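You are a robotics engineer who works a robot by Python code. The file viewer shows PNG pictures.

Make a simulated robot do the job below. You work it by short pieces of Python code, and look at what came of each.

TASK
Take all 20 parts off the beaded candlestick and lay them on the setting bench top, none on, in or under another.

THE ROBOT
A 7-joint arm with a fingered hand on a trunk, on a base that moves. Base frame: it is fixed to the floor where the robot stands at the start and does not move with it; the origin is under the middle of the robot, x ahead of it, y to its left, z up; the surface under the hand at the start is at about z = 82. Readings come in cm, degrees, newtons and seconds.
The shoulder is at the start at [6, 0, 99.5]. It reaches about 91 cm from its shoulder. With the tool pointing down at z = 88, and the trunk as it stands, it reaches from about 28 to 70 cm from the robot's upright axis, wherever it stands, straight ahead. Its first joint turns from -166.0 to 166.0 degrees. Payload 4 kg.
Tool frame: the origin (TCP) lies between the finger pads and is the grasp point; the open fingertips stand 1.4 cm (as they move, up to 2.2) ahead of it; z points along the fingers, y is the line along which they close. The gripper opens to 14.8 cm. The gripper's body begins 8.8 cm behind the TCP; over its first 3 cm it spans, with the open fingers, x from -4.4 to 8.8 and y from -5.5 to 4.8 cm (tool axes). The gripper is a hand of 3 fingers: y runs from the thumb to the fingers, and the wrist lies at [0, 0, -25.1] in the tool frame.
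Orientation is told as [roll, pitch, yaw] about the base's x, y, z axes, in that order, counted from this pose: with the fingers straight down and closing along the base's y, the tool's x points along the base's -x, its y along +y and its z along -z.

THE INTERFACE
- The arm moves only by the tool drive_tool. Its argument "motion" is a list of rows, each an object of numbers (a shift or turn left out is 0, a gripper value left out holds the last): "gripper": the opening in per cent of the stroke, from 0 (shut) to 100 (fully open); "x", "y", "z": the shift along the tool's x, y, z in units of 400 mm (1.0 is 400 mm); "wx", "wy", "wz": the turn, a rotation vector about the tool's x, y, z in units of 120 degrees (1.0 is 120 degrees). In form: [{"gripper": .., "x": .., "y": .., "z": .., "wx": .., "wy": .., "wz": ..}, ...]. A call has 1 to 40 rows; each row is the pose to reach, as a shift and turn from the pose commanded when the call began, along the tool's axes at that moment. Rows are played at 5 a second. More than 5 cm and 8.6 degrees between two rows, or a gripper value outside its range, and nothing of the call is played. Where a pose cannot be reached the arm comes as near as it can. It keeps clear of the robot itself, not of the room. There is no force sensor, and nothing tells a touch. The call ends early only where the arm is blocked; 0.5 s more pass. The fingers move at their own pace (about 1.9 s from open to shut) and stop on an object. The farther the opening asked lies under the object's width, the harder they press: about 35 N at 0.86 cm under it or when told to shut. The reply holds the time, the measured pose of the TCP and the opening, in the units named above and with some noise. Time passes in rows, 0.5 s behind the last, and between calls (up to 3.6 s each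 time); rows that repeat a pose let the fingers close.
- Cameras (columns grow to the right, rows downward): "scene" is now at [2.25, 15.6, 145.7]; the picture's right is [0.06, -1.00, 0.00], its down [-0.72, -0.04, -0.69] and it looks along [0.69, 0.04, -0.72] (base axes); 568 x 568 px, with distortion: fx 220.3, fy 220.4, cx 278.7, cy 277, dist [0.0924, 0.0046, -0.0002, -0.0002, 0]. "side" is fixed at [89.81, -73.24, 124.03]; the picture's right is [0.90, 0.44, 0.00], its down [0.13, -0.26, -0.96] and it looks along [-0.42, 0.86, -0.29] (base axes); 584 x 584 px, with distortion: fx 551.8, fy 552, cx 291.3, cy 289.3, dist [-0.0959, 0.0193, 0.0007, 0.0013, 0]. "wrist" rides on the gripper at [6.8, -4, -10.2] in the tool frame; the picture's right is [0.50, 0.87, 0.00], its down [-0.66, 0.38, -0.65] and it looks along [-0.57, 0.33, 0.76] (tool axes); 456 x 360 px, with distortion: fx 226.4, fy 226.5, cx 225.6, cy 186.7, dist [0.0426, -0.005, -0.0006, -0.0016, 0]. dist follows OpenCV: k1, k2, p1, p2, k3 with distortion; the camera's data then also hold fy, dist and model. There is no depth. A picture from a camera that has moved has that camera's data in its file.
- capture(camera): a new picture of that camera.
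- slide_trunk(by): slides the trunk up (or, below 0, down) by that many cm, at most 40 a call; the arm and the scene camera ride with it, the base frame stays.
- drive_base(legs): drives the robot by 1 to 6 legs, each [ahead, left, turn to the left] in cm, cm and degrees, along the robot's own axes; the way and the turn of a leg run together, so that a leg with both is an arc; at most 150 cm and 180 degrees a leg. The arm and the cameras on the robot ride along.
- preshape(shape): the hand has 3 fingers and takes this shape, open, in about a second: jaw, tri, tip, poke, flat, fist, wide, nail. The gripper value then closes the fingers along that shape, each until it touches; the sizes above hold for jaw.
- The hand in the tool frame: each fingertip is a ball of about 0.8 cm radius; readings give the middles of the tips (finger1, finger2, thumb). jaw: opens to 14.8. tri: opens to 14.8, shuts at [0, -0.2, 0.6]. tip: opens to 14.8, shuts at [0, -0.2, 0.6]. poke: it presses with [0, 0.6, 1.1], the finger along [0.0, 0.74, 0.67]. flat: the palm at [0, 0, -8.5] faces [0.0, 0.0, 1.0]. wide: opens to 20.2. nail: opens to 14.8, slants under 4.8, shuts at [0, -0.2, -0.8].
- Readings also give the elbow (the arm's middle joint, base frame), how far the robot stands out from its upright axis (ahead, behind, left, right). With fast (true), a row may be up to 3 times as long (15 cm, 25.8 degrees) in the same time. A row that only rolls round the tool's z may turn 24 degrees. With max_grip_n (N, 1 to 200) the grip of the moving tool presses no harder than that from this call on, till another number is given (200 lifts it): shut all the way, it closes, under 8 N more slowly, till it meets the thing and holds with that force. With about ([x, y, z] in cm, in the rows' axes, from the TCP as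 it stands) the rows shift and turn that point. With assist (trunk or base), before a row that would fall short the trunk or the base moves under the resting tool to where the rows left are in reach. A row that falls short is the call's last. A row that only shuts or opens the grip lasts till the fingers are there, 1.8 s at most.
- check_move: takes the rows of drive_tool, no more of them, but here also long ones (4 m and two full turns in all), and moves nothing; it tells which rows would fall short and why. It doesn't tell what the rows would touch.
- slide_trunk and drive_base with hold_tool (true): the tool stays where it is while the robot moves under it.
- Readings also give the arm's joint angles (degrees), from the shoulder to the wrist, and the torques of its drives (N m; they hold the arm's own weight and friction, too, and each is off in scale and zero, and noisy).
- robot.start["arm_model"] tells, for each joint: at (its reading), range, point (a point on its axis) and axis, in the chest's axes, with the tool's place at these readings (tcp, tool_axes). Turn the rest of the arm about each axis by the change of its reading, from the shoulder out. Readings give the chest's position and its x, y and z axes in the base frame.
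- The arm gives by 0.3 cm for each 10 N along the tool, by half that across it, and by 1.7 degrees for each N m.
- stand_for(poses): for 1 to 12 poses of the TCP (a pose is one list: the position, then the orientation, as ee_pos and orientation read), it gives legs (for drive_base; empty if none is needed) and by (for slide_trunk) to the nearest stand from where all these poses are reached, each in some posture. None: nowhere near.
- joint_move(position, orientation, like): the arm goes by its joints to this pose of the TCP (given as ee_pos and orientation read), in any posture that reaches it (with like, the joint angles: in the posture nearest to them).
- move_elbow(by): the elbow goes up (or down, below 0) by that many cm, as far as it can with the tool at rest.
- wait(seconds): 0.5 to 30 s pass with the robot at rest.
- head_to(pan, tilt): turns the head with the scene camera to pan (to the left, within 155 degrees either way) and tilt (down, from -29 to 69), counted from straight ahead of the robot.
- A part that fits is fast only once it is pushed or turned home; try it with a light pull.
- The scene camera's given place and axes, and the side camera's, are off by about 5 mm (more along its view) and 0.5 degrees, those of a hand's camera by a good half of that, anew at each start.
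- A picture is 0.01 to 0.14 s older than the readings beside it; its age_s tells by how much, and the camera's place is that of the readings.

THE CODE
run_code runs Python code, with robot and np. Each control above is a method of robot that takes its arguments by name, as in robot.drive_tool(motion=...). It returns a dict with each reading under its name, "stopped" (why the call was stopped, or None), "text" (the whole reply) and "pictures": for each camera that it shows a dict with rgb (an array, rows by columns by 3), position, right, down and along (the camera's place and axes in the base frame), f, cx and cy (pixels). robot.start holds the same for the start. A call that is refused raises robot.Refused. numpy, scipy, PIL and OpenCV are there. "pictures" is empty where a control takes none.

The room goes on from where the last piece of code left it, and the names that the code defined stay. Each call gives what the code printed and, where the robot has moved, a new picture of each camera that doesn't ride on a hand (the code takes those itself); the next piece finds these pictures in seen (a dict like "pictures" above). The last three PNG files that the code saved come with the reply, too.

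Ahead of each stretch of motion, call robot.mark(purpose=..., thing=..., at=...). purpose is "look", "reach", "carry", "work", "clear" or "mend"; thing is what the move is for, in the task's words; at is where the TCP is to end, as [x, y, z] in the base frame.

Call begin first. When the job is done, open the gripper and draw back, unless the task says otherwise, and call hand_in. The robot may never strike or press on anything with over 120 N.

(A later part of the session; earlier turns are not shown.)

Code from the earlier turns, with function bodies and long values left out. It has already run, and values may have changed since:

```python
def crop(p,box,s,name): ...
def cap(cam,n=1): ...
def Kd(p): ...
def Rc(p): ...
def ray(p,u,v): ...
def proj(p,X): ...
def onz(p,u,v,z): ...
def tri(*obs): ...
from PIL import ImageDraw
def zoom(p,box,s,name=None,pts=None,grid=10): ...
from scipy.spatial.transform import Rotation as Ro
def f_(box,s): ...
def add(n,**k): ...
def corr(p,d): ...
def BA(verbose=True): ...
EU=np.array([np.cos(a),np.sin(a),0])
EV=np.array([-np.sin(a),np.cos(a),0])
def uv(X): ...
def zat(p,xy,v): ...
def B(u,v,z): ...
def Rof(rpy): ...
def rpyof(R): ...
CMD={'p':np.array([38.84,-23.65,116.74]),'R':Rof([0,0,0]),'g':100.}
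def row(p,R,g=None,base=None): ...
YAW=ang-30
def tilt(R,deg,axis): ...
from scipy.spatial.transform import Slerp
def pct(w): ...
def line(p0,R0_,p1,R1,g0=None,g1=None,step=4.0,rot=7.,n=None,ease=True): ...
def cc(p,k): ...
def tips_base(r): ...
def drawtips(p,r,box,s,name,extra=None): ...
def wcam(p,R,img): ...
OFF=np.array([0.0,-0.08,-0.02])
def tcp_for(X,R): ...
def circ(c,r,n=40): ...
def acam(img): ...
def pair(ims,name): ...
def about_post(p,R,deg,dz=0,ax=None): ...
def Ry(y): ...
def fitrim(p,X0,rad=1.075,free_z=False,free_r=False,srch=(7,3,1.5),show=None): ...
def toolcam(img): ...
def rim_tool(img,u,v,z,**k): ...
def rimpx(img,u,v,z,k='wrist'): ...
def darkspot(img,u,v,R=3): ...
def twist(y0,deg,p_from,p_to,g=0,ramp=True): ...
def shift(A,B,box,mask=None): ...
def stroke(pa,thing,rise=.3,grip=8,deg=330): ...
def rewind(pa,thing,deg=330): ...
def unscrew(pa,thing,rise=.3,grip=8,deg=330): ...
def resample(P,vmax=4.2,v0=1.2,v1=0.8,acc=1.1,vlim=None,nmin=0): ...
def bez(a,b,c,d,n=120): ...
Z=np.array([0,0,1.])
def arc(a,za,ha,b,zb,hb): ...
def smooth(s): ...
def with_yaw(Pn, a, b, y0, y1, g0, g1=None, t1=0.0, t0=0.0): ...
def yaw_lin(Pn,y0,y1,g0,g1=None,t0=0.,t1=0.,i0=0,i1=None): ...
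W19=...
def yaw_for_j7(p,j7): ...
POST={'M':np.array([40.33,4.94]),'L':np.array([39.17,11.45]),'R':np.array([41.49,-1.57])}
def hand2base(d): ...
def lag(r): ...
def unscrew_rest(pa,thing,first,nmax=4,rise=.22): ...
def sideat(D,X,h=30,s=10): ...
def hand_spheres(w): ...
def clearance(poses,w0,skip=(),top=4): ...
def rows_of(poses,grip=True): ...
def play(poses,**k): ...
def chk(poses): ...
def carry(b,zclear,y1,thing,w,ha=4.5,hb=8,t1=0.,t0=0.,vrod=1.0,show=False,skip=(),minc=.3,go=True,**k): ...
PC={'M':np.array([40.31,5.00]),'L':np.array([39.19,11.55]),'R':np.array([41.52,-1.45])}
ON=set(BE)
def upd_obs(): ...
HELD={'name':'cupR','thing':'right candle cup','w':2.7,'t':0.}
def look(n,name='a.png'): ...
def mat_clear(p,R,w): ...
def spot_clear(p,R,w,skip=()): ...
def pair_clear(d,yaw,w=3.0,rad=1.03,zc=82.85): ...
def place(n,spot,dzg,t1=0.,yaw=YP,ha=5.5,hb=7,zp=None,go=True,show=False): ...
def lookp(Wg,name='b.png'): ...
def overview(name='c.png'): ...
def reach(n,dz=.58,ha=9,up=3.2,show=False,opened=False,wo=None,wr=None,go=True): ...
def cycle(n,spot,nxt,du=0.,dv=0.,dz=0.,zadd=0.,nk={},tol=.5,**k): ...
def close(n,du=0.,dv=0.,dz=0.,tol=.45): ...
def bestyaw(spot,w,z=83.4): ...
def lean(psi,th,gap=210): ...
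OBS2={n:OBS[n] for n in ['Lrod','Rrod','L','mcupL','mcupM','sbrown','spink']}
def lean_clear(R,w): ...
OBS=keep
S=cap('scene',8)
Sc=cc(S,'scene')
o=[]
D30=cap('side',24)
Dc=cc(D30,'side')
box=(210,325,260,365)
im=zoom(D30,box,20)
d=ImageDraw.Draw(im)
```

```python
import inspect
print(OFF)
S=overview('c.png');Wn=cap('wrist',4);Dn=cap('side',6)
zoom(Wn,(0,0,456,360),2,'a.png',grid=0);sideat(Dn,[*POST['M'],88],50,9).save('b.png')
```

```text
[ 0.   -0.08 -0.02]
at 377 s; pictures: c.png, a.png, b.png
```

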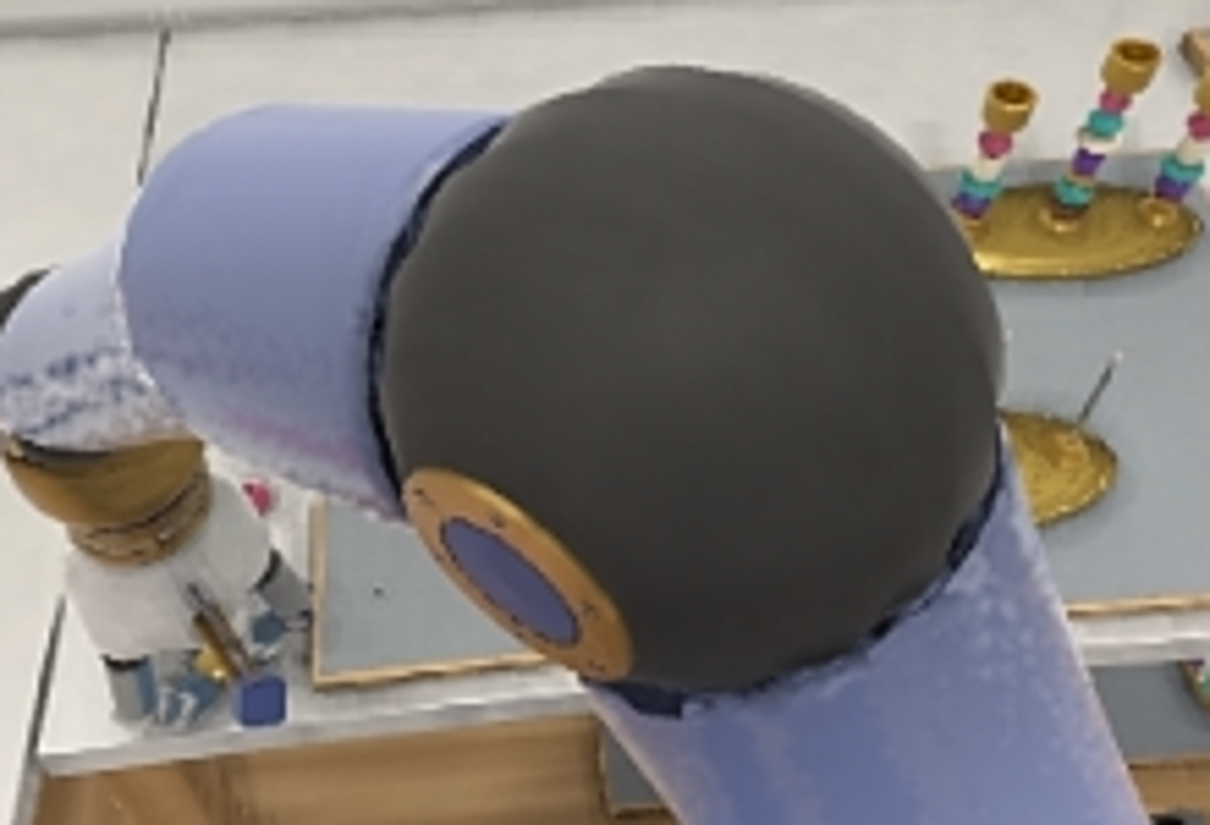

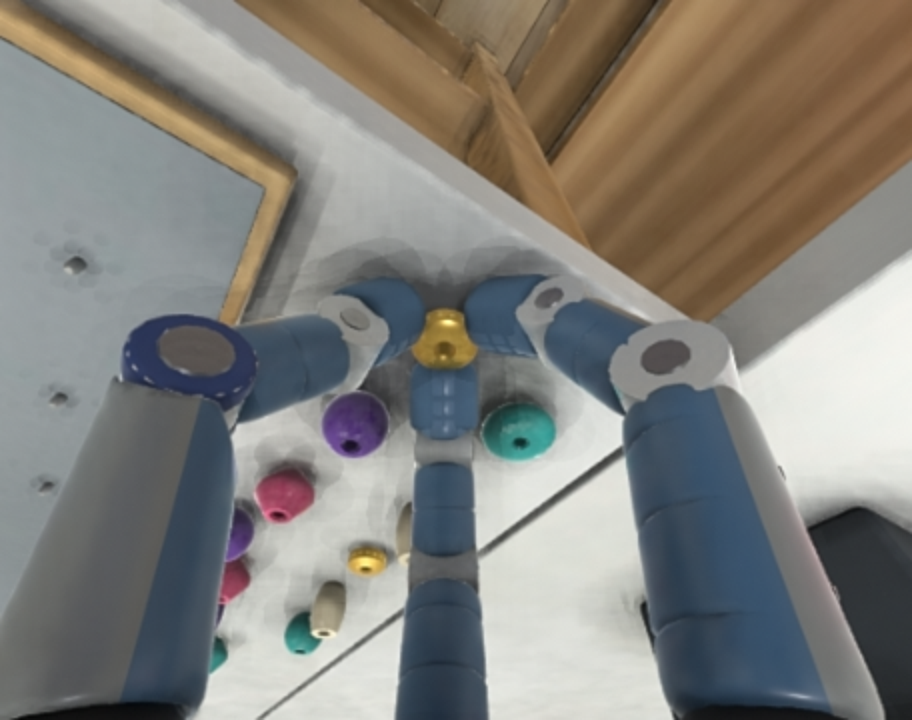

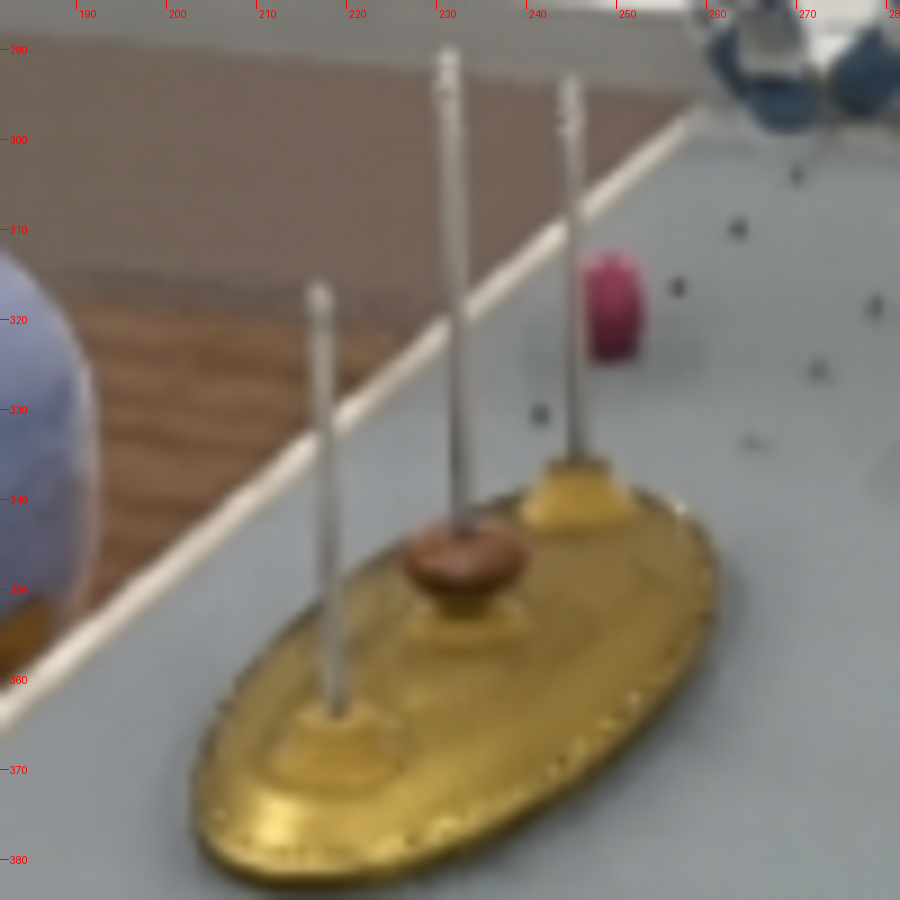

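```python
print(list(OBS2.keys()))
for psi in (-30,-20,20,30):
  for th in (25,27,29,31):
    R,y=lean(psi,th)
    top=R.T@(np.array([0,0,96.5-86.15]))+[0,0,.55]
    tips=[ (R@np.array([2.5*np.cos(np.radians(a)),2.5*np.sin(np.radians(a)),0]))[2].round(2) for a in (30,150,-90)]
    print(psi,th,round(y,1),lean_clear(R,3.4),'rod top in tool',top.round(2),np.hypot(*top[:2]).round(2),tips)
print(robot.start['text'][:1500])
```

```text
['Lrod', 'Rrod', 'L', 'mcupL', 'mcupM', 'sbrown', 'spink', 'R']
-30 25 9.5 [('Rrod', 1.11), ('Lrod', 1.38), ('R', 2.1)] rod top in tool [-3.79 -2.19 -8.83] 4.37 [np.float64(-1.06), np.float64(0.53), np.float64(0.53)]
-30 27 9.5 [('Lrod', 1.19), ('Rrod', 1.24), ('R', 2.16)] rod top in tool [-4.07 -2.35 -8.67] 4.7 [np.float64(-1.13), np.float64(0.57), np.float64(0.57)]
-30 29 9.5 [('Lrod', 1.02), ('Rrod', 1.36), ('R', 2.22)] rod top in tool [-4.35 -2.51 -8.5 ] 5.02 [np.float64(-1.21), np.float64(0.61), np.float64(0.61)]
-30 31 9.5 [('Lrod', 0.87), ('Rrod', 1.45), ('R', 2.28)] rod top in tool [-4.62 -2.67 -8.32] 5.33 [np.float64(-1.29), np.float64(0.64), np.float64(0.64)]
-20 25 19.5 [('Rrod', 0.36), ('Lrod', 1.14), ('R', 2.02)] rod top in tool [-3.79 -2.19 -8.83] 4.37 [np.float64(-1.06), np.float64(0.53), np.float64(0.53)]
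-20 27 19.5 [('Rrod', 0.52), ('Lrod', 1.0), ('R', 2.07)] rod top in tool [-4.07 -2.35 -8.67] 4.7 [np.float64(-1.13), np.float64(0.57), np.float64(0.57)]
-20 29 19.5 [('Rrod', 0.69), ('Lrod', 0.88), ('R', 2.13)] rod top in tool [-4.35 -2.51 -8.5 ] 5.02 [np.float64(-1.21), np.float64(0.61), np.float64(0.61)]
-20 31 19.5 [('Lrod', 0.78), ('Rrod', 0.85), ('R', 2.17)] rod top in tool [-4.62 -2.67 -8.32] 5.33 [np.float64(-1.29), np.float64(0.64), np.float64(0.64)]
20 25 59.5 [('Lrod', 0.39), ('Rrod', 0.98), ('L', 2.49)] rod top in tool [-3.79 -2.19 -8.83] 4.37 [np.float64(-1.06), np.float64(0.53), np.float64(0.53)]
20 27 59.5 [('Lrod', 0.55), ('Rrod', 0.85), ('L', 2.53)] rod top in tool [-4.07 -2.35 -8.67] 4.7 [np.float64(-1.13), np.float64(0.57), np.float64(0.57)]
20 29 59.5 [('Lrod', 0.71), ('Rrod', 0.73), ('L', 2.58)] rod top in tool [-4.35 -2.51 -8.5 ] 5.02 [np.float64(-1.21), np.float64(0.61), np.float64(0.61)]
20 31 59.5 [('Rrod', 0.65), ('Lrod', 0.87), ('L', 2.62)] rod top in tool [-4.62 -2.67 -8.32] 5.33 [np.float64(-1.29), np.float64(0.64), np.float64(0.64)]
30 25 69.5 [('Lrod', 1.13), ('Rrod', 1.23), ('L', 2.53)] rod top in tool [-3.79 -2.19 -8.83] 4.37 [np.float64(-1.06), np.float64(0.53), np.float64(0.53)]
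30 27 69.5 [('Rrod', 1.05), ('Lrod', 1.28), ('L', 2.59)] rod top in tool [-4.07 -2.35 -8.67] 4.7 [np.float64(-1.13), np.float64(0.57), np.float64(0.57)]
30 29 69.5 [('Rrod', 0.89), ('Lrod', 1.4), ('L', 2.65)] rod top in tool [-4.35 -2.51 -8.5 ] 5.02 [np.float64(-1.21), np.float64(0.61), np.float64(0.61)]
30 31 69.5 [('Rrod', 0.76), ('Lrod', 1.51), ('L', 2.7)] rod top in tool [-4.62 -2.67 -8.32] 5.33 [np.float64(-1.29), np.float64(0.64), np.float64(0.64)]
time_s: 0.0
ee_pos: [38.88, -23.67, 116.78]
orientation: [-0.1, 0.0, 0.0]
gripper_width: 14.8
shape: jaw
fingertips: [[7.11, 4.05, 0.54], [-7.13, 4.1, 0.63], [0.04, -8.21, 0.57]]
joint angles: [27.4, 10.2, -10.4, 68.7, 1.8, 101.3, -127.3]
joint torques: [-0.53, -10.16, -1.13, -7.84, -0.18, 0.32, 0.08]
elbow: [14.01, -4.71, 132.18]
trunk travel left (down, up): [-43.0, 16.0]
robot x, y, heading: [0.21, -0.04, -0.2]
stands out: [47.1, 28.5, 33.3, 32.7]
chest position: [0.05, 0.01, 99.34]
chest axes: [[1.0, 0.0, 0.0], [0.0, 1.0, 0.0], [0.0, 0.0, 1.0]]
head pan, tilt: [3.5, 46.5]
at 377 s; pictures: none, as the robot has not moved
```

```python
RL,yL=lean(-30,29)
def TG(G,R=RL): return np.array(G,float)-R@np.array([0,0,.55])
a=CMD['p'].copy();wr=2.85;wo=3.45
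b=TG([*PC['M'],88.4])
P=arc(a,a[2]+3.2,10,b+.25*Z,96.5+3.2,6)
vl=lambda P: np.where(np.linalg.norm(P[:,:2]-b[:2],axis=1)<.01,2.2,np.where(P[:,2]<a[2]+2.3,.8,9))
Pn=np.r_[resample(P,v0=.5,v1=.7,vlim=vl),[b]]
i0=int(np.sum(Pn[:6,2]<a[2]+3.5));i1=int(np.argmax(np.linalg.norm(Pn[:,:2]-b[:2],axis=1)<.02))
sl=Slerp([0,1],Ro.from_matrix([CMD['R'],RL]))
k=np.clip((np.arange(1,len(Pn)+1)-i0-1)/(i1-i0-1),0,1);k=k*k*(3-2*k)
poses=[(p,sl(q).as_matrix(),wr if i<i0+2 else wo) for i,(p,q) in enumerate(zip(Pn,k))]
print(np.array([[*uv(p),p[2],q] for p,q in zip(Pn,k)]))
print(chk(poses));clearance(poses,wr,skip=['R5','M'],top=7)
full=poses+[(TG([*PC['M'],87.2]),RL,wo),(TG([*PC['M'],86.15]),RL,wo)]
print(robot.check_move(motion=rows_of(full,False))['text'][:600]);clearance(full,wr,skip=['R5','M'],top=7)
```

```text
[[ 33.8   39.7   84.11   0.  ]
 [ 33.8   39.7   84.89   0.  ]
 [ 33.8   39.7   85.67   0.  ]
 [ 33.81  39.67  87.06   0.  ]
 [ 33.95  38.74  89.28   0.02]
 [ 34.34  36.31  91.7    0.07]
 [ 34.88  32.92  93.87   0.16]
 [ 35.45  29.29  95.63   0.26]
 [ 36.05  25.54  97.11   0.38]
 [ 36.66  21.72  98.37   0.5 ]
 [ 37.27  17.84  99.45   0.62]
 [ 37.9   13.92 100.35   0.74]
 [ 38.53   9.96 101.06   0.84]
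 [ 39.16   5.97 101.52   0.93]
 [ 39.79   2.02 101.56   0.98]
 [ 40.27  -0.98 100.79   1.  ]
 [ 40.37  -1.63  98.77   1.  ]
 [ 40.37  -1.63  96.64   1.  ]
 [ 40.37  -1.63  94.5    1.  ]
 [ 40.37  -1.63  92.37   1.  ]
 [ 40.37  -1.63  90.33   1.  ]
 [ 40.37  -1.63  89.13   1.  ]
 [ 40.37  -1.63  88.88   1.  ]]
23 rows every row is in reach | max step 4.07 turn 3.6
True
clear [('R4', 0.98), ('Mrod', 1.18), ('R3', 1.22), ('Rrod', 1.4), ('Lrod', 1.67), ('R2', 3.71), ('R', 4.15)]
every row is in reach
fingertips at the last pose, as now bent (base frame): [[39.2, 5.4, 85.6], [41.4, 5.8, 86.5], [40.5, 3.5, 86.6]]
clear [('Mrod', 0.56), ('Lrod', 0.96), ('R4', 0.98), ('R3', 1.22), ('Rrod', 1.4), ('R', 2.54), ('L', 3.54)]
at 377 s; pictures: scene, side
```

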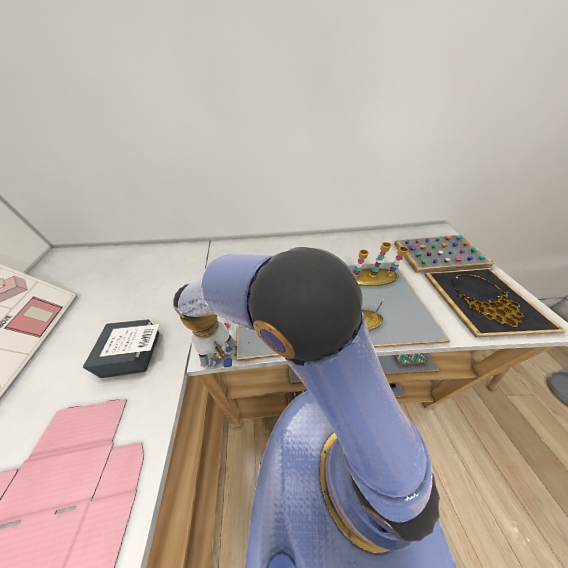

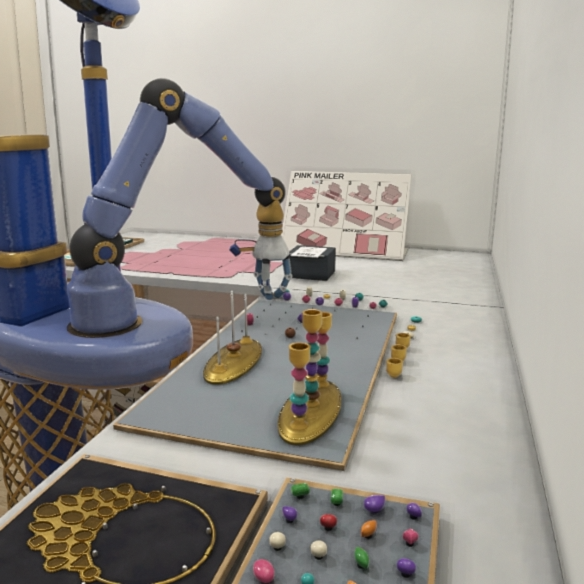

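```python
robot.mark(purpose='clear',thing=HELD['thing'],at=(a+3.2*Z).tolist())
play([(a,CMD['R'],wr)]);Wrel=cap('wrist',3)
robot.mark(purpose='reach',thing='brown disc bead',at=TG([*PC['M'],86.15]).tolist())
r=play(poses,max_grip_n=8);CMD['yaw']=yL
print(r['fingertips'],r['joint angles'],r['joint torques'])
Wn=cap('wrist',4);Dn=cap('side',6)
p=acam(Wn)
pts=proj(p,np.array([[*POST['M'],z] for z in (85.77,88,90,92,94,96.5)]))
zoom(Wn,(76,60,376,360),3,'a.png',pts=pts,grid=0);sideat(Dn,[*POST['M'],93],65,7).save('b.png');zoom(Wrel,(150,110,300,260),4,'c.png')
```

```text
t 379.0 pos [26.83, 44.8, 83.38] err [0.05 0.06 0.  ] ori [-0.1, 0.0, 12.2] w 3.08
t 384.1 pos [40.05, 4.97, 88.89] err [-0.03 -0.09  0.01] ori [-15.3, -24.6, 12.9] w 3.29
[[2.22, 1.15, 0.63], [-2.19, 1.34, 0.63], [0.02, -2.55, 0.64]] [-39.3, -6.1, -39.1, 144.8, -47.5, 18.1, -57.3] [-0.15, -3.73, -0.66, -6.74, -0.44, 0.14, 0.13]
at 384 s; pictures: scene, side, a.png, b.png, c.png
```

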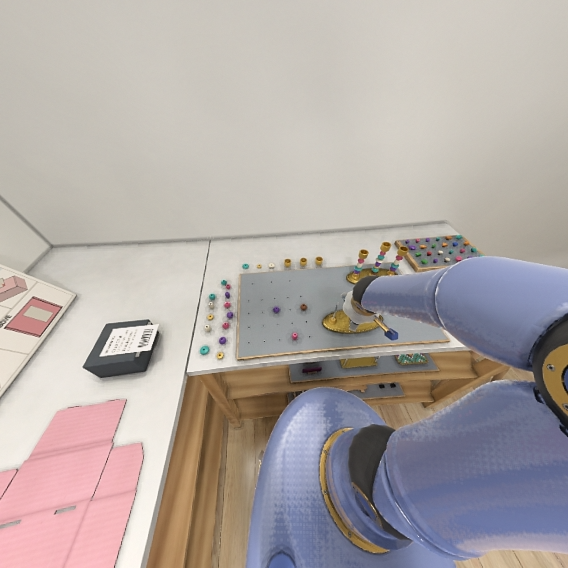

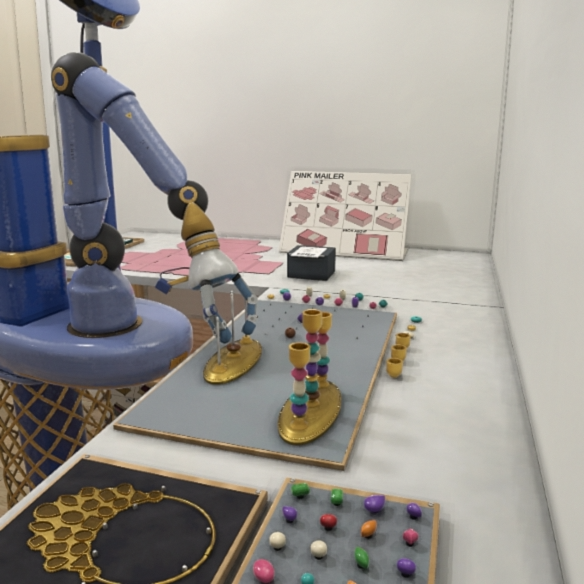

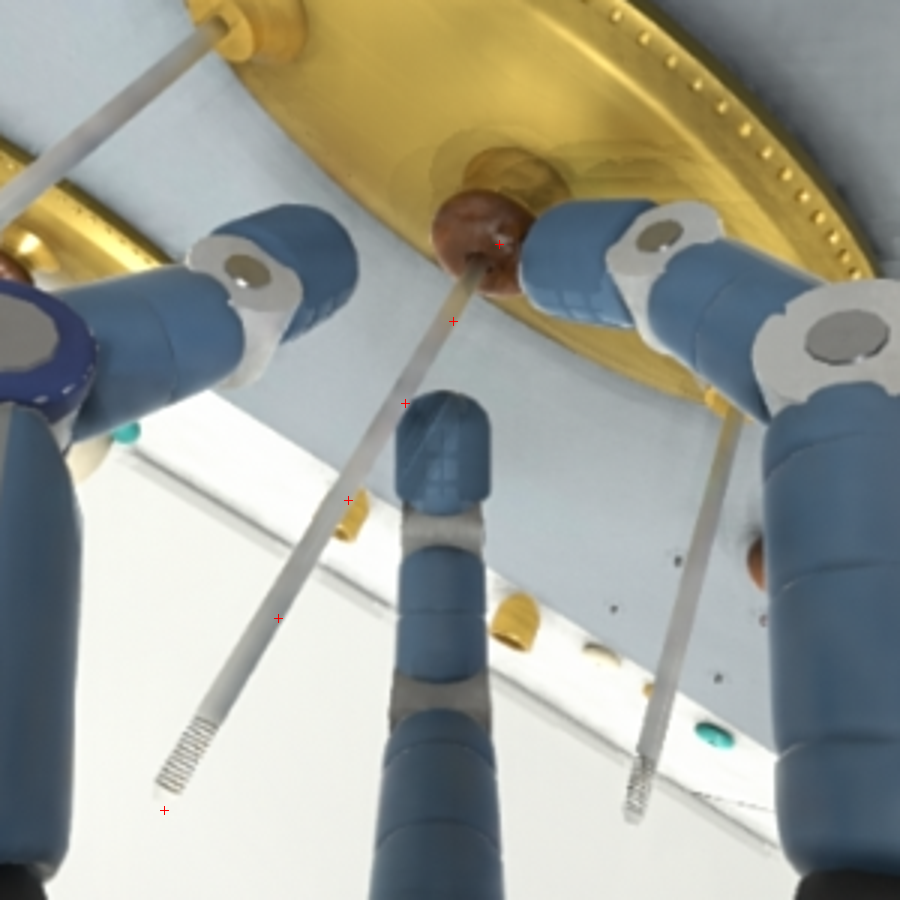

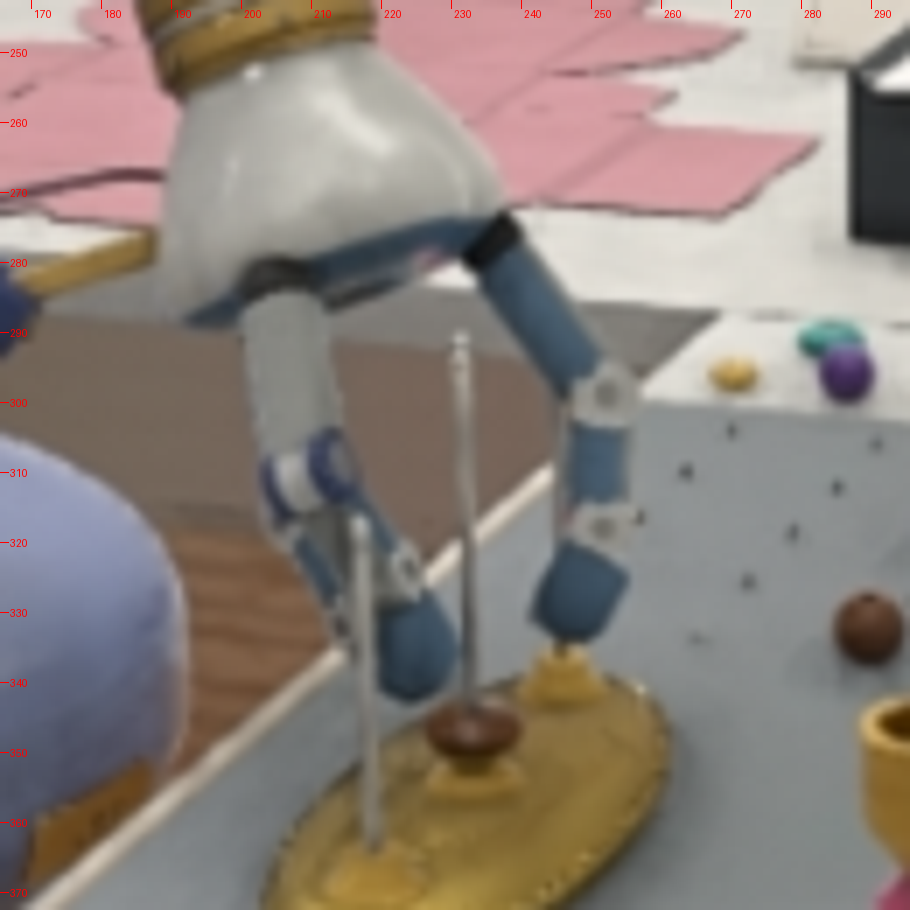

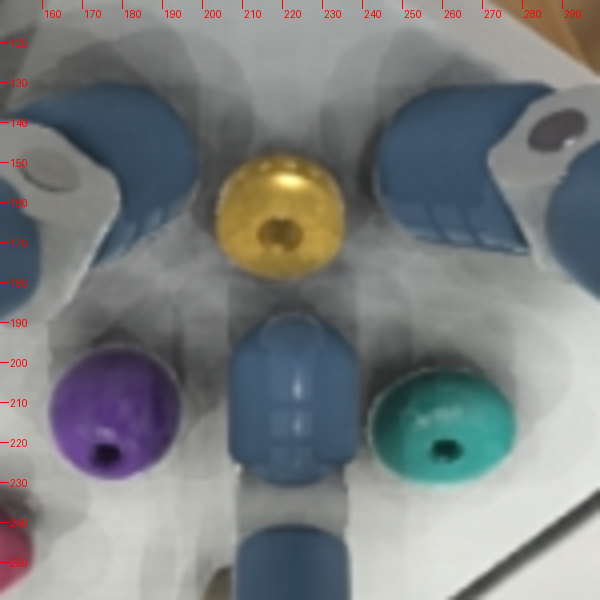

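```python
G=np.array([*PC['M'],86.35])
ps=[(TG(G+dz*Z),RL,None) for dz in (1.4,.7,.25,0)]
r=play(ps,max_grip_n=8);print(r['fingertips'],r['joint torques'])
Wn=cap('wrist',4);Dn=cap('side',8)
p=acam(Wn)
pts=proj(p,np.array([[*POST['M'],z] for z in (85.77,88,90,92,94)]))
zoom(Wn,(126,80,326,280),4.5,'a.png',pts=pts,grid=0);sideat(Dn,[*POST['M'],91],52,9).save('b.png')
```

```text
t 385.3 pos [40.03, 5.14, 86.96] err [-0.05  0.08  0.13] ori [-15.3, -24.6, 12.9] w 3.3
[[2.22, 1.15, 0.63], [-2.19, 1.34, 0.63], [0.02, -2.55, 0.64]] [-0.72, -4.87, -1.14, -5.87, -0.17, 0.25, 0.03]
at 385 s; pictures: scene, side, a.png, b.png
```

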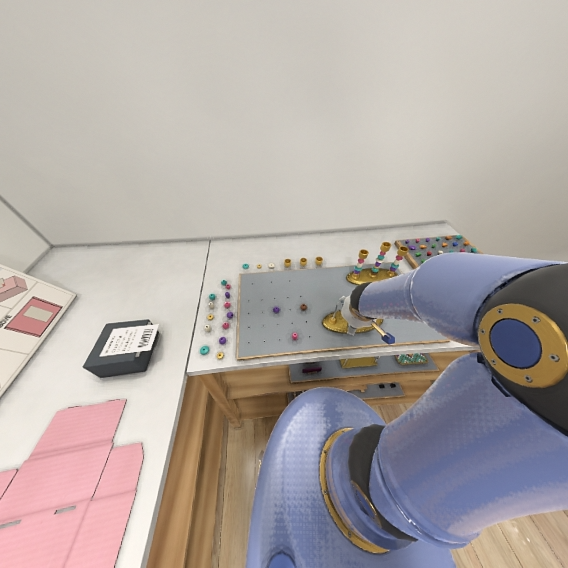

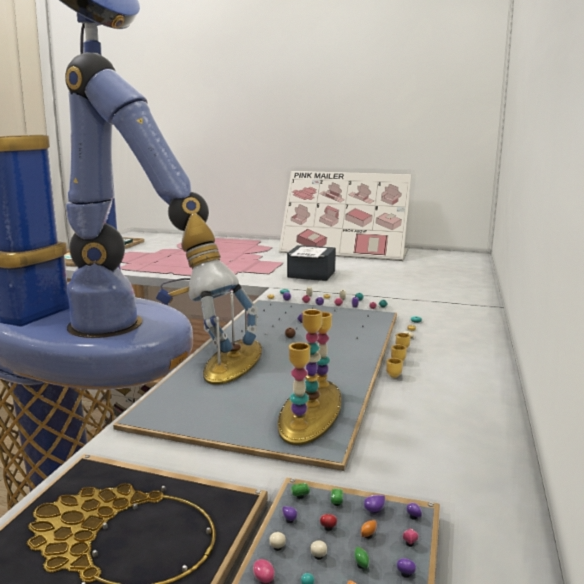

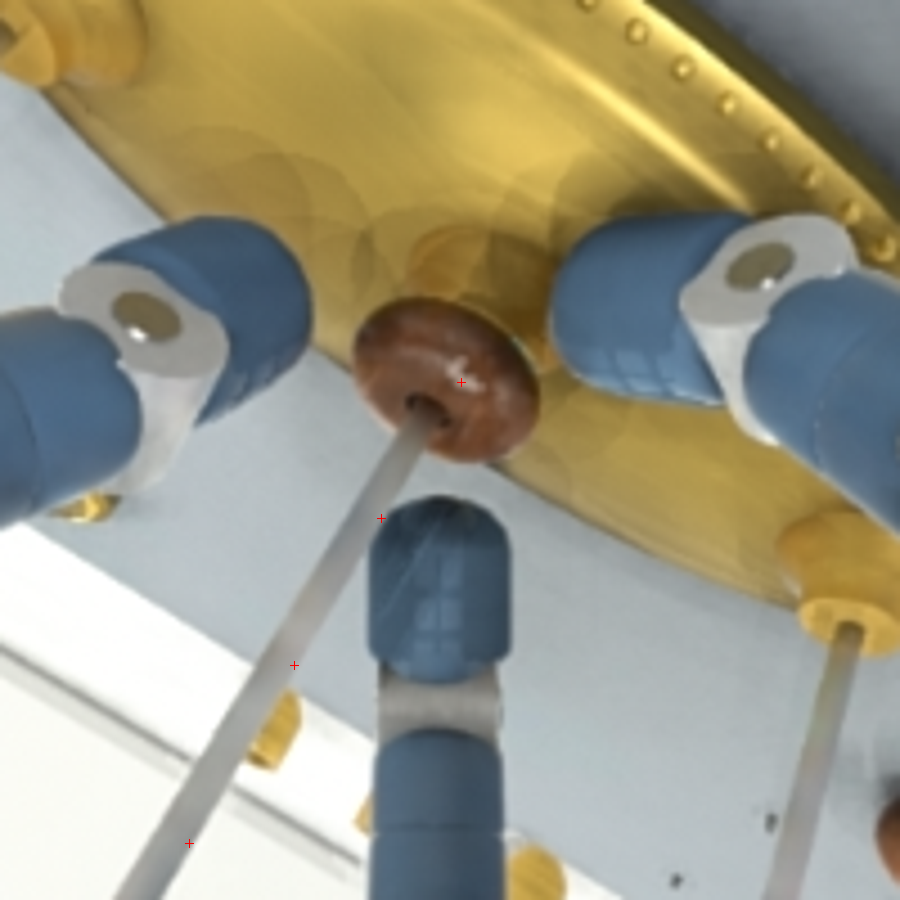

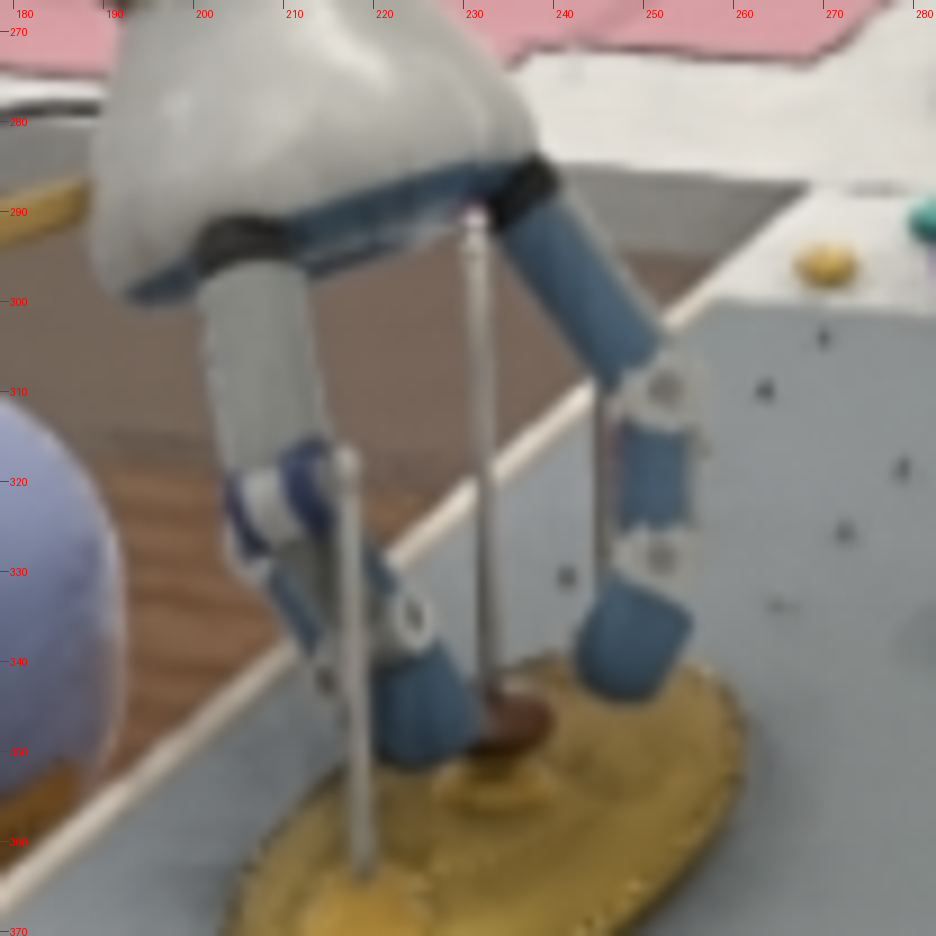

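```python
pc=cc(Wn,'wrist')
px=lambda x,y:(x/4.5+126-.5,y/4.5+80-.5)
Rm=Rof(r['orientation']);pm=np.array(r['ee_pos'])
for nm,cam,p0,R0_ in (('meas',pc,pm,Rm),('cmd',acam(Wn),CMD['p']+OFF,CMD['R'])):
    o=np.array(cam['position']);d=ray(cam,*px(447,380)) if len(inspect.signature(ray).parameters)==3 else ray(cam,px(447,380))
    d=np.array(d).reshape(-1)[-3:]
    print(nm,'G',p0+R0_@[0,0,.55],'grasp centre px',(proj(cam,p0+R0_@[0,0,.55])[0]+.5-[126,80])*4.5)
    for z in (85.6,85.75,85.9,86.05):
        X=o+d*(z-o[2])/d[2];print(z,X,'rel G (base)',X-(p0+R0_@[0,0,.55]),'tool',R0_.T@(X-p0))
    tips=p0+np.array(r['fingertips'])@R0_.T;print(tips,(proj(cam,tips)+.5-[126,80])*4.5)
tips=pm+np.array(r['fingertips'])@Rm.T
ps_=cc(Dn,'side');u0,v0=proj(ps_,[*POST['M'],91])[0].astype(int)
zoom(Dn,(210,325,260,365),18,'b.png',pts=np.r_[proj(ps_,tips),proj(ps_,[[*POST['M'],85.77]])])
```

```text
meas G [40.28  5.05 86.48] grasp centre px [438.86 427.74]
85.6 [40.61  4.93 85.6 ] rel G (base) [ 0.33 -0.12 -0.88] tool [0.09 0.06 1.49]
85.75 [40.41  4.86 85.75] rel G (base) [ 0.13 -0.18 -0.73] tool [ 0.23 -0.02  1.28]
85.9 [40.2  4.8 85.9] rel G (base) [-0.07 -0.25 -0.58] tool [ 0.36 -0.09  1.06]
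86.05 [40.    4.74 86.05] rel G (base) [-0.28 -0.31 -0.43] tool [ 0.49 -0.17  0.85]
[[38.22  5.69 85.21]
 [42.11  6.77 87.  ]
 [40.58  2.57 87.  ]] [[620.31 331.16]
 [445.11 568.23]
 [247.93 334.47]]
cmd G [40.33  4.89 86.33] grasp centre px [442.34 412.75]
85.6 [40.75  4.85 85.6 ] rel G (base) [ 0.42 -0.04 -0.73] tool [-0.06  0.1   1.39]
85.75 [40.55  4.79 85.75] rel G (base) [ 0.21 -0.1  -0.58] tool [0.07 0.02 1.17]
85.9 [40.34  4.73 85.9 ] rel G (base) [ 0.01 -0.16 -0.43] tool [ 0.21 -0.05  0.96]
86.05 [40.14  4.67 86.05] rel G (base) [-0.2  -0.23 -0.28] tool [ 0.34 -0.13  0.74]
[[38.28  5.53 85.05]
 [42.17  6.61 86.85]
 [40.63  2.41 86.86]] [[624.11 315.19]
 [447.96 555.2 ]
 [251.81 318.22]]
at 385 s; pictures: b.png
```

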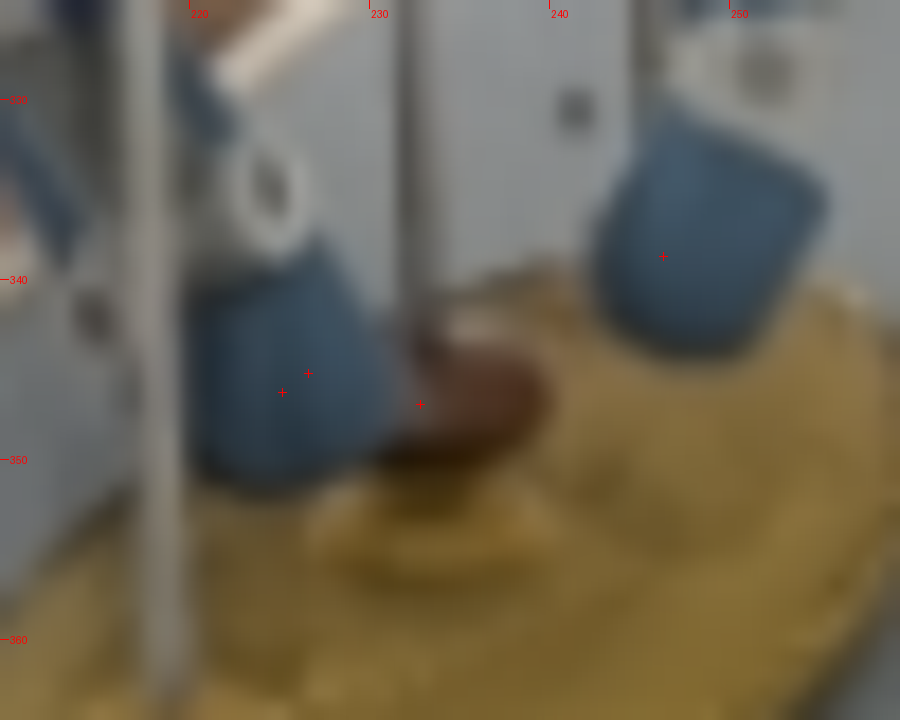

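```python
p0=CMD['p'].copy();p1=p0+np.array([.05,-.12,-.28])
r=play([(p0+(p1-p0)*.4,RL,2.8),(p1,RL,2.8),(p1,RL,0),(p1,RL,0)],max_grip_n=5);print(r['fingertips'],r['joint torques'])
Wg=cap('wrist',4);Dn=cap('side',8);rg=r
pair([zoom(Wg,(176,120,276,220),6),zoom(Dn,(205,320,265,370),12)],'a.png');sideat(Dn,[*POST['M'],91],52,9).save('b.png')
```

```text
t 386.4 pos [40.1, 4.91, 86.63] err [-0.03 -0.03  0.08] ori [-15.3, -24.6, 12.9] w 2.62
[[1.56, 0.85, 0.55], [-1.62, 0.92, 0.39], [-0.09, -1.73, 0.4]] [-0.28, -5.3, -1.15, -6.46, -0.35, 0.37, 0.04]
at 386 s; pictures: scene, side, a.png, b.png
```

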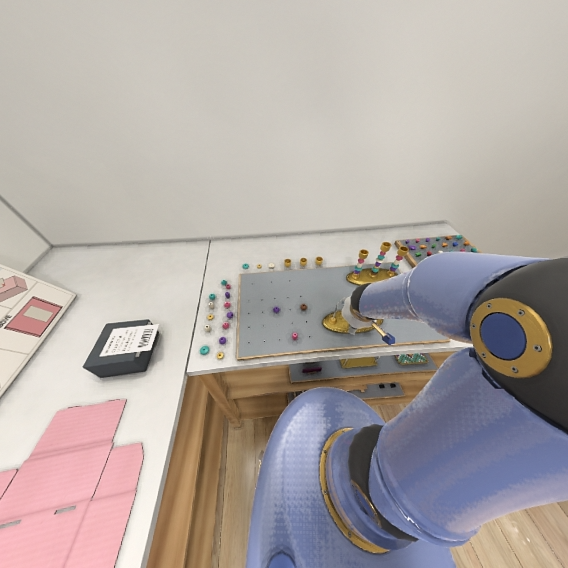

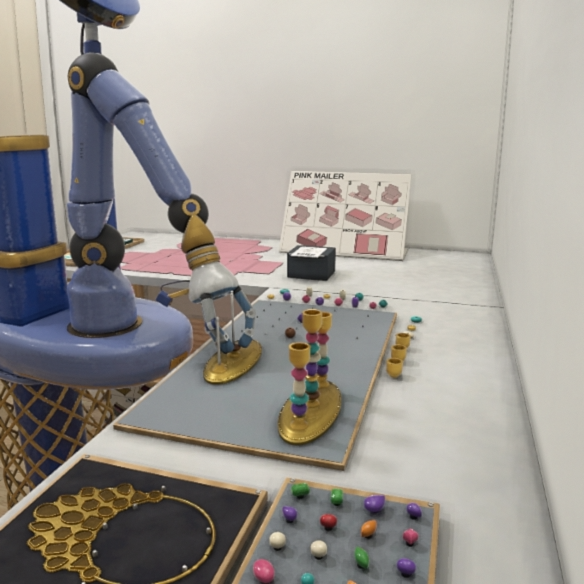

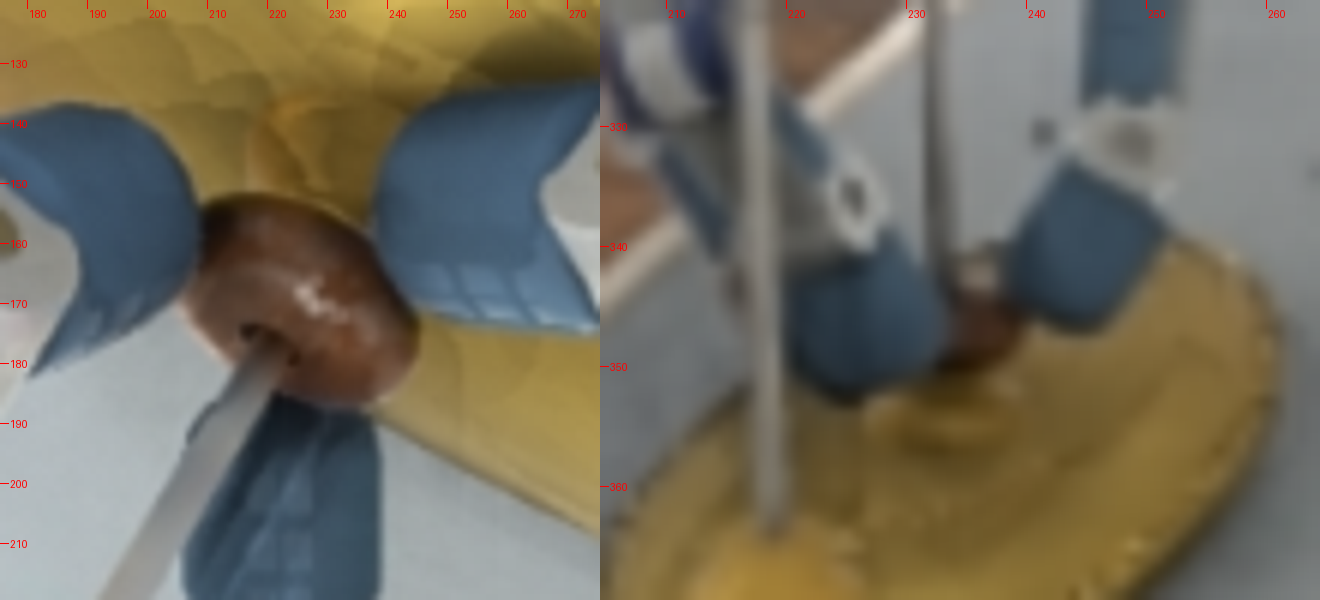

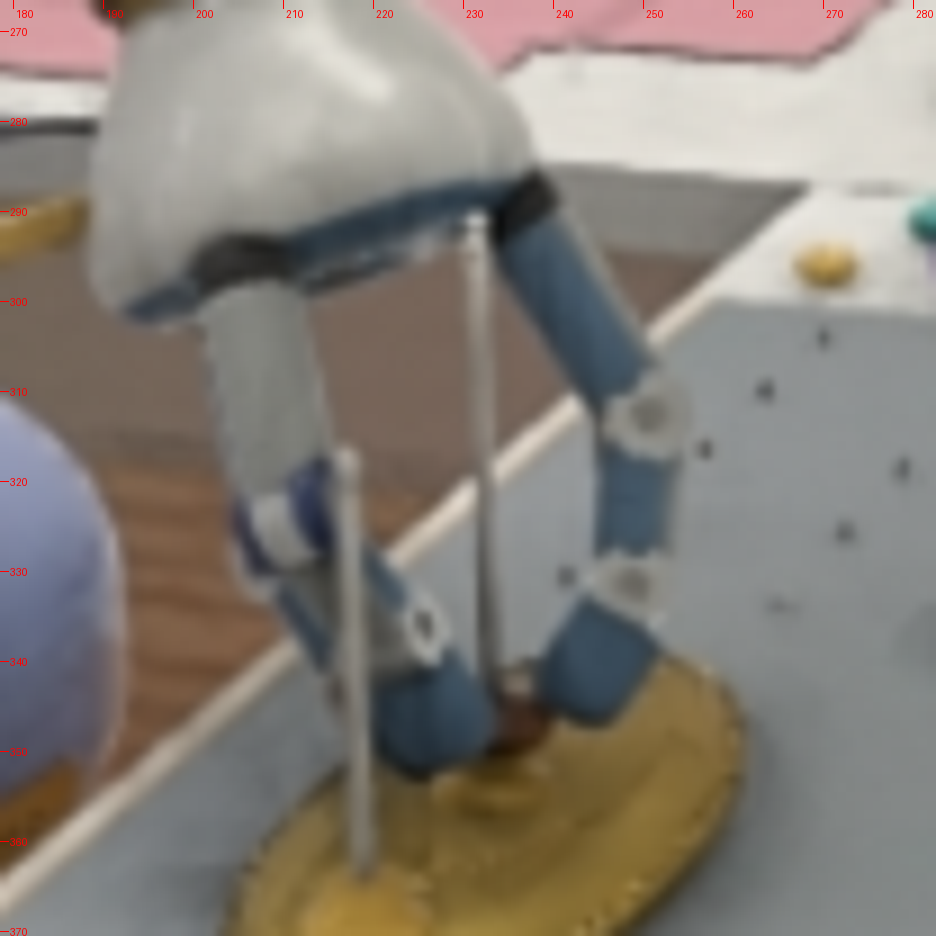

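```python
W0=cap('wrist',4);D0=cap('side',8)
robot.mark(purpose='carry',thing='brown disc bead',at=B(68.5,39,83.6).tolist())
p1=CMD['p'].copy()
r=play([(p1+dz*Z,RL,0) for dz in (.3,.8,1.5,2.2,2.7)],max_grip_n=5);print(r['fingertips'],r['joint torques'])
Wn=cap('wrist',4);Dn=cap('side',8)
pair([zoom(Wg,(186,130,266,210),5),zoom(W0,(186,130,266,210),5),zoom(Wn,(186,130,266,210),5)],'a.png')
pair([zoom(D0,(195,305,270,390),8),zoom(Dn,(195,305,270,390),8)],'b.png')
```

```text
t 387.8 pos [40.11, 4.98, 89.17] err [-0.02  0.04 -0.08] ori [-15.3, -24.6, 12.9] w 2.55
[[1.56, 0.85, 0.55], [-1.55, 0.93, 0.61], [-0.02, -1.84, 0.5]] [-0.9, -4.19, -0.37, -7.69, -0.44, 0.13, 0.03]
at 388 s; pictures: scene, side, a.png, b.png
```

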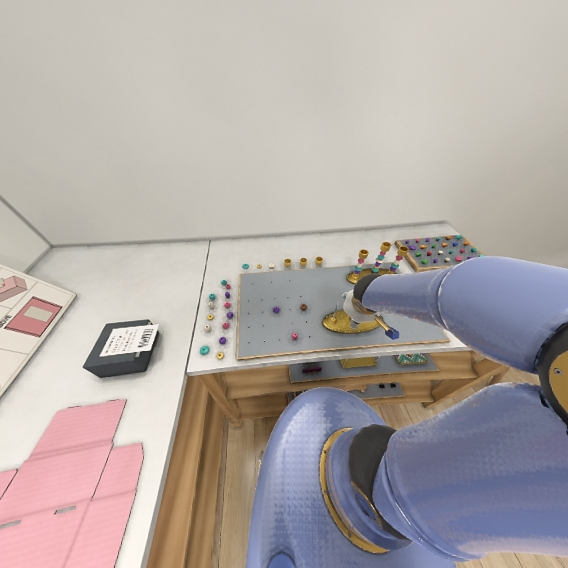

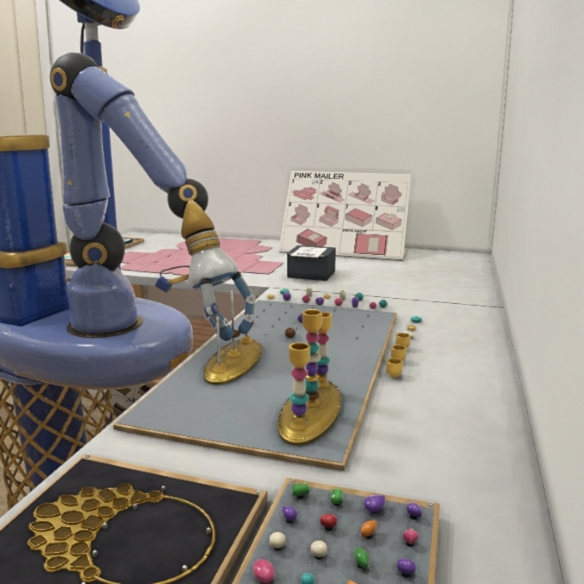

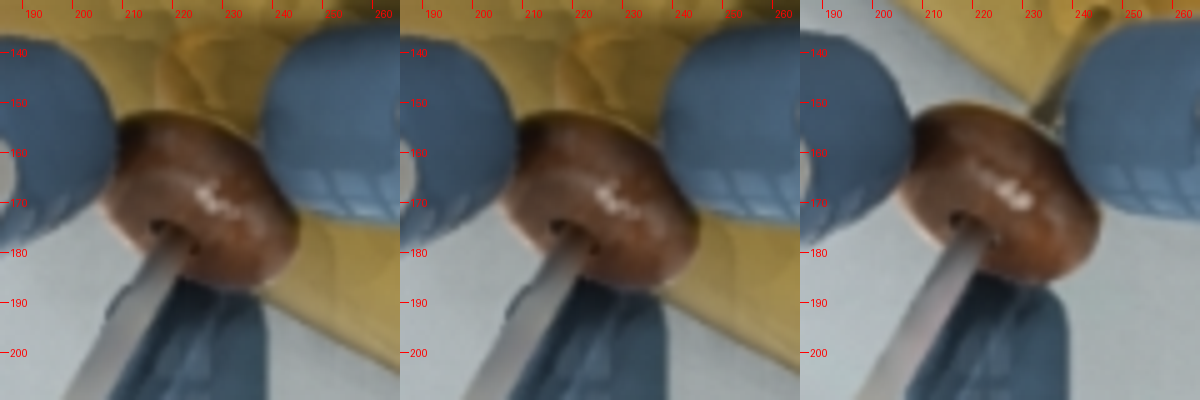

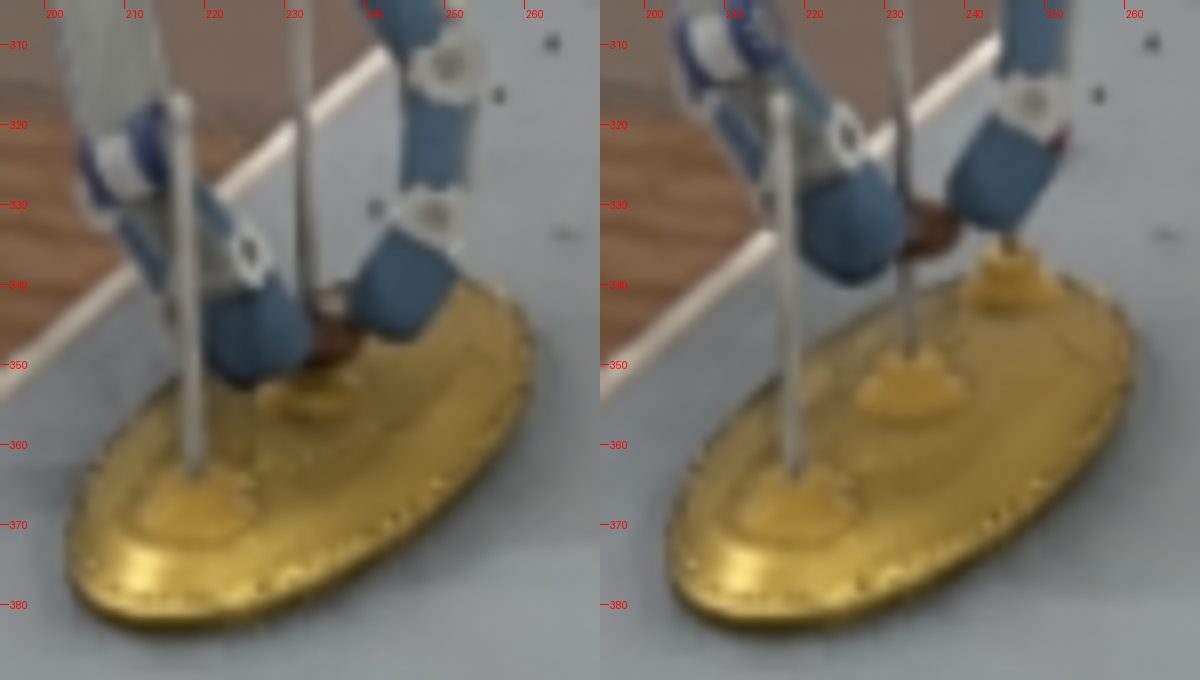

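```python
def leanto(y,deg,dirn):
    d=np.cos(np.radians(dirn))*EU+np.sin(np.radians(dirn))*EV
    return tilt(Ry(y),deg,np.cross(Z,d))
RP=leanto(YAW+24,17,204)
print('up dir',uv(-RP[:,2]),(-RP[:,2])[2],'tips z',[(RP@np.array(t))[2].round(2) for t in r['fingertips']])
ON.discard('M7');upd_obs()
for sp in [(68.5,39),(69,39.5),(69,40),(68.5,40.5)]:
    b=B(*sp,83.62)
    print(sp,round(spot_clear(b,RP,3.6),2),round(mat_clear(b,RP,3.6),2),np.linalg.norm((b-25.1*RP[:,2])[:2]-[4.32,9.92]).round(1))
a=CMD['p'].copy();bF=B(68.8,39.6,83.62);b=bF+1.2*Z
P=arc(a,99.0,4.5,b,b[2]+2,8)
vl=lambda P: np.where((np.linalg.norm(P[:,:2]-a[:2],axis=1)<.01)&(P[:,2]<98.2),1.3,9)
Pn=resample(P,v0=.6,v1=.6,vlim=vl)
i0=int(np.sum(np.linalg.norm(Pn[:,:2]-a[:2],axis=1)<.3));i1=len(Pn)-2
sl=Slerp([0,1],Ro.from_matrix([CMD['R'],RP]))
k=np.clip((np.arange(1,len(Pn)+1)-i0)/(i1-i0),0,1);k=k*k*(3-2*k)
poses=[(p,sl(q).as_matrix(),0) for p,q in zip(Pn,k)]
print(np.array([[*uv(p),p[2],q] for p,q in zip(Pn,k)]))
print(chk(poses+[(bF,RP,0)]));clearance(poses+[(bF,RP,0)],2.1,skip=['M'],top=7)
```

```text
up dir [-0.27 -0.12] 0.9563047559630355 tips z [np.float64(-0.8), np.float64(-0.05), np.float64(-0.74)]
(68.5, 39) 0.71 0.96 62.1
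(69, 39.5) 1.31 1.47 62.7
(69, 40) 1.57 1.58 62.9
(68.5, 40.5) 1.57 1.38 62.7
[[ 40.4   -1.75  90.31   0.  ]
 [ 40.4   -1.75  91.59   0.  ]
 [ 40.4   -1.75  92.88   0.  ]
 [ 40.4   -1.75  94.17   0.  ]
 [ 40.4   -1.75  95.45   0.  ]
 [ 40.4   -1.75  96.74   0.  ]
 [ 40.4   -1.75  98.03   0.  ]
 [ 40.69  -1.33  99.66   0.01]
 [ 42.31   1.03 100.2    0.06]
 [ 44.54   4.27 100.15   0.12]
 [ 46.88   7.68  99.8    0.2 ]
 [ 49.21  11.08  99.28   0.29]
 [ 51.54  14.47  98.63   0.39]
 [ 53.85  17.83  97.87   0.5 ]
 [ 56.15  21.18  97.     0.61]
 [ 58.44  24.52  96.03   0.71]
 [ 60.71  27.82  94.92   0.8 ]
 [ 62.95  31.08  93.66   0.88]
 [ 65.14  34.28  92.16   0.94]
 [ 67.21  37.28  90.27   0.99]
 [ 68.57  39.27  88.08   1.  ]
 [ 68.8   39.6   85.95   1.  ]
 [ 68.8   39.6   84.82   1.  ]]
24 rows every row is in reach | max step 4.16 turn 2.7
True
clear [('Mrod', 0.5), ('M2', 1.52), ('Rrod', 1.76), ('Lrod', 2.03), ('L3', 2.15), ('M1', 4.21), ('L', 4.89)]
at 388 s; pictures: scene, side
```

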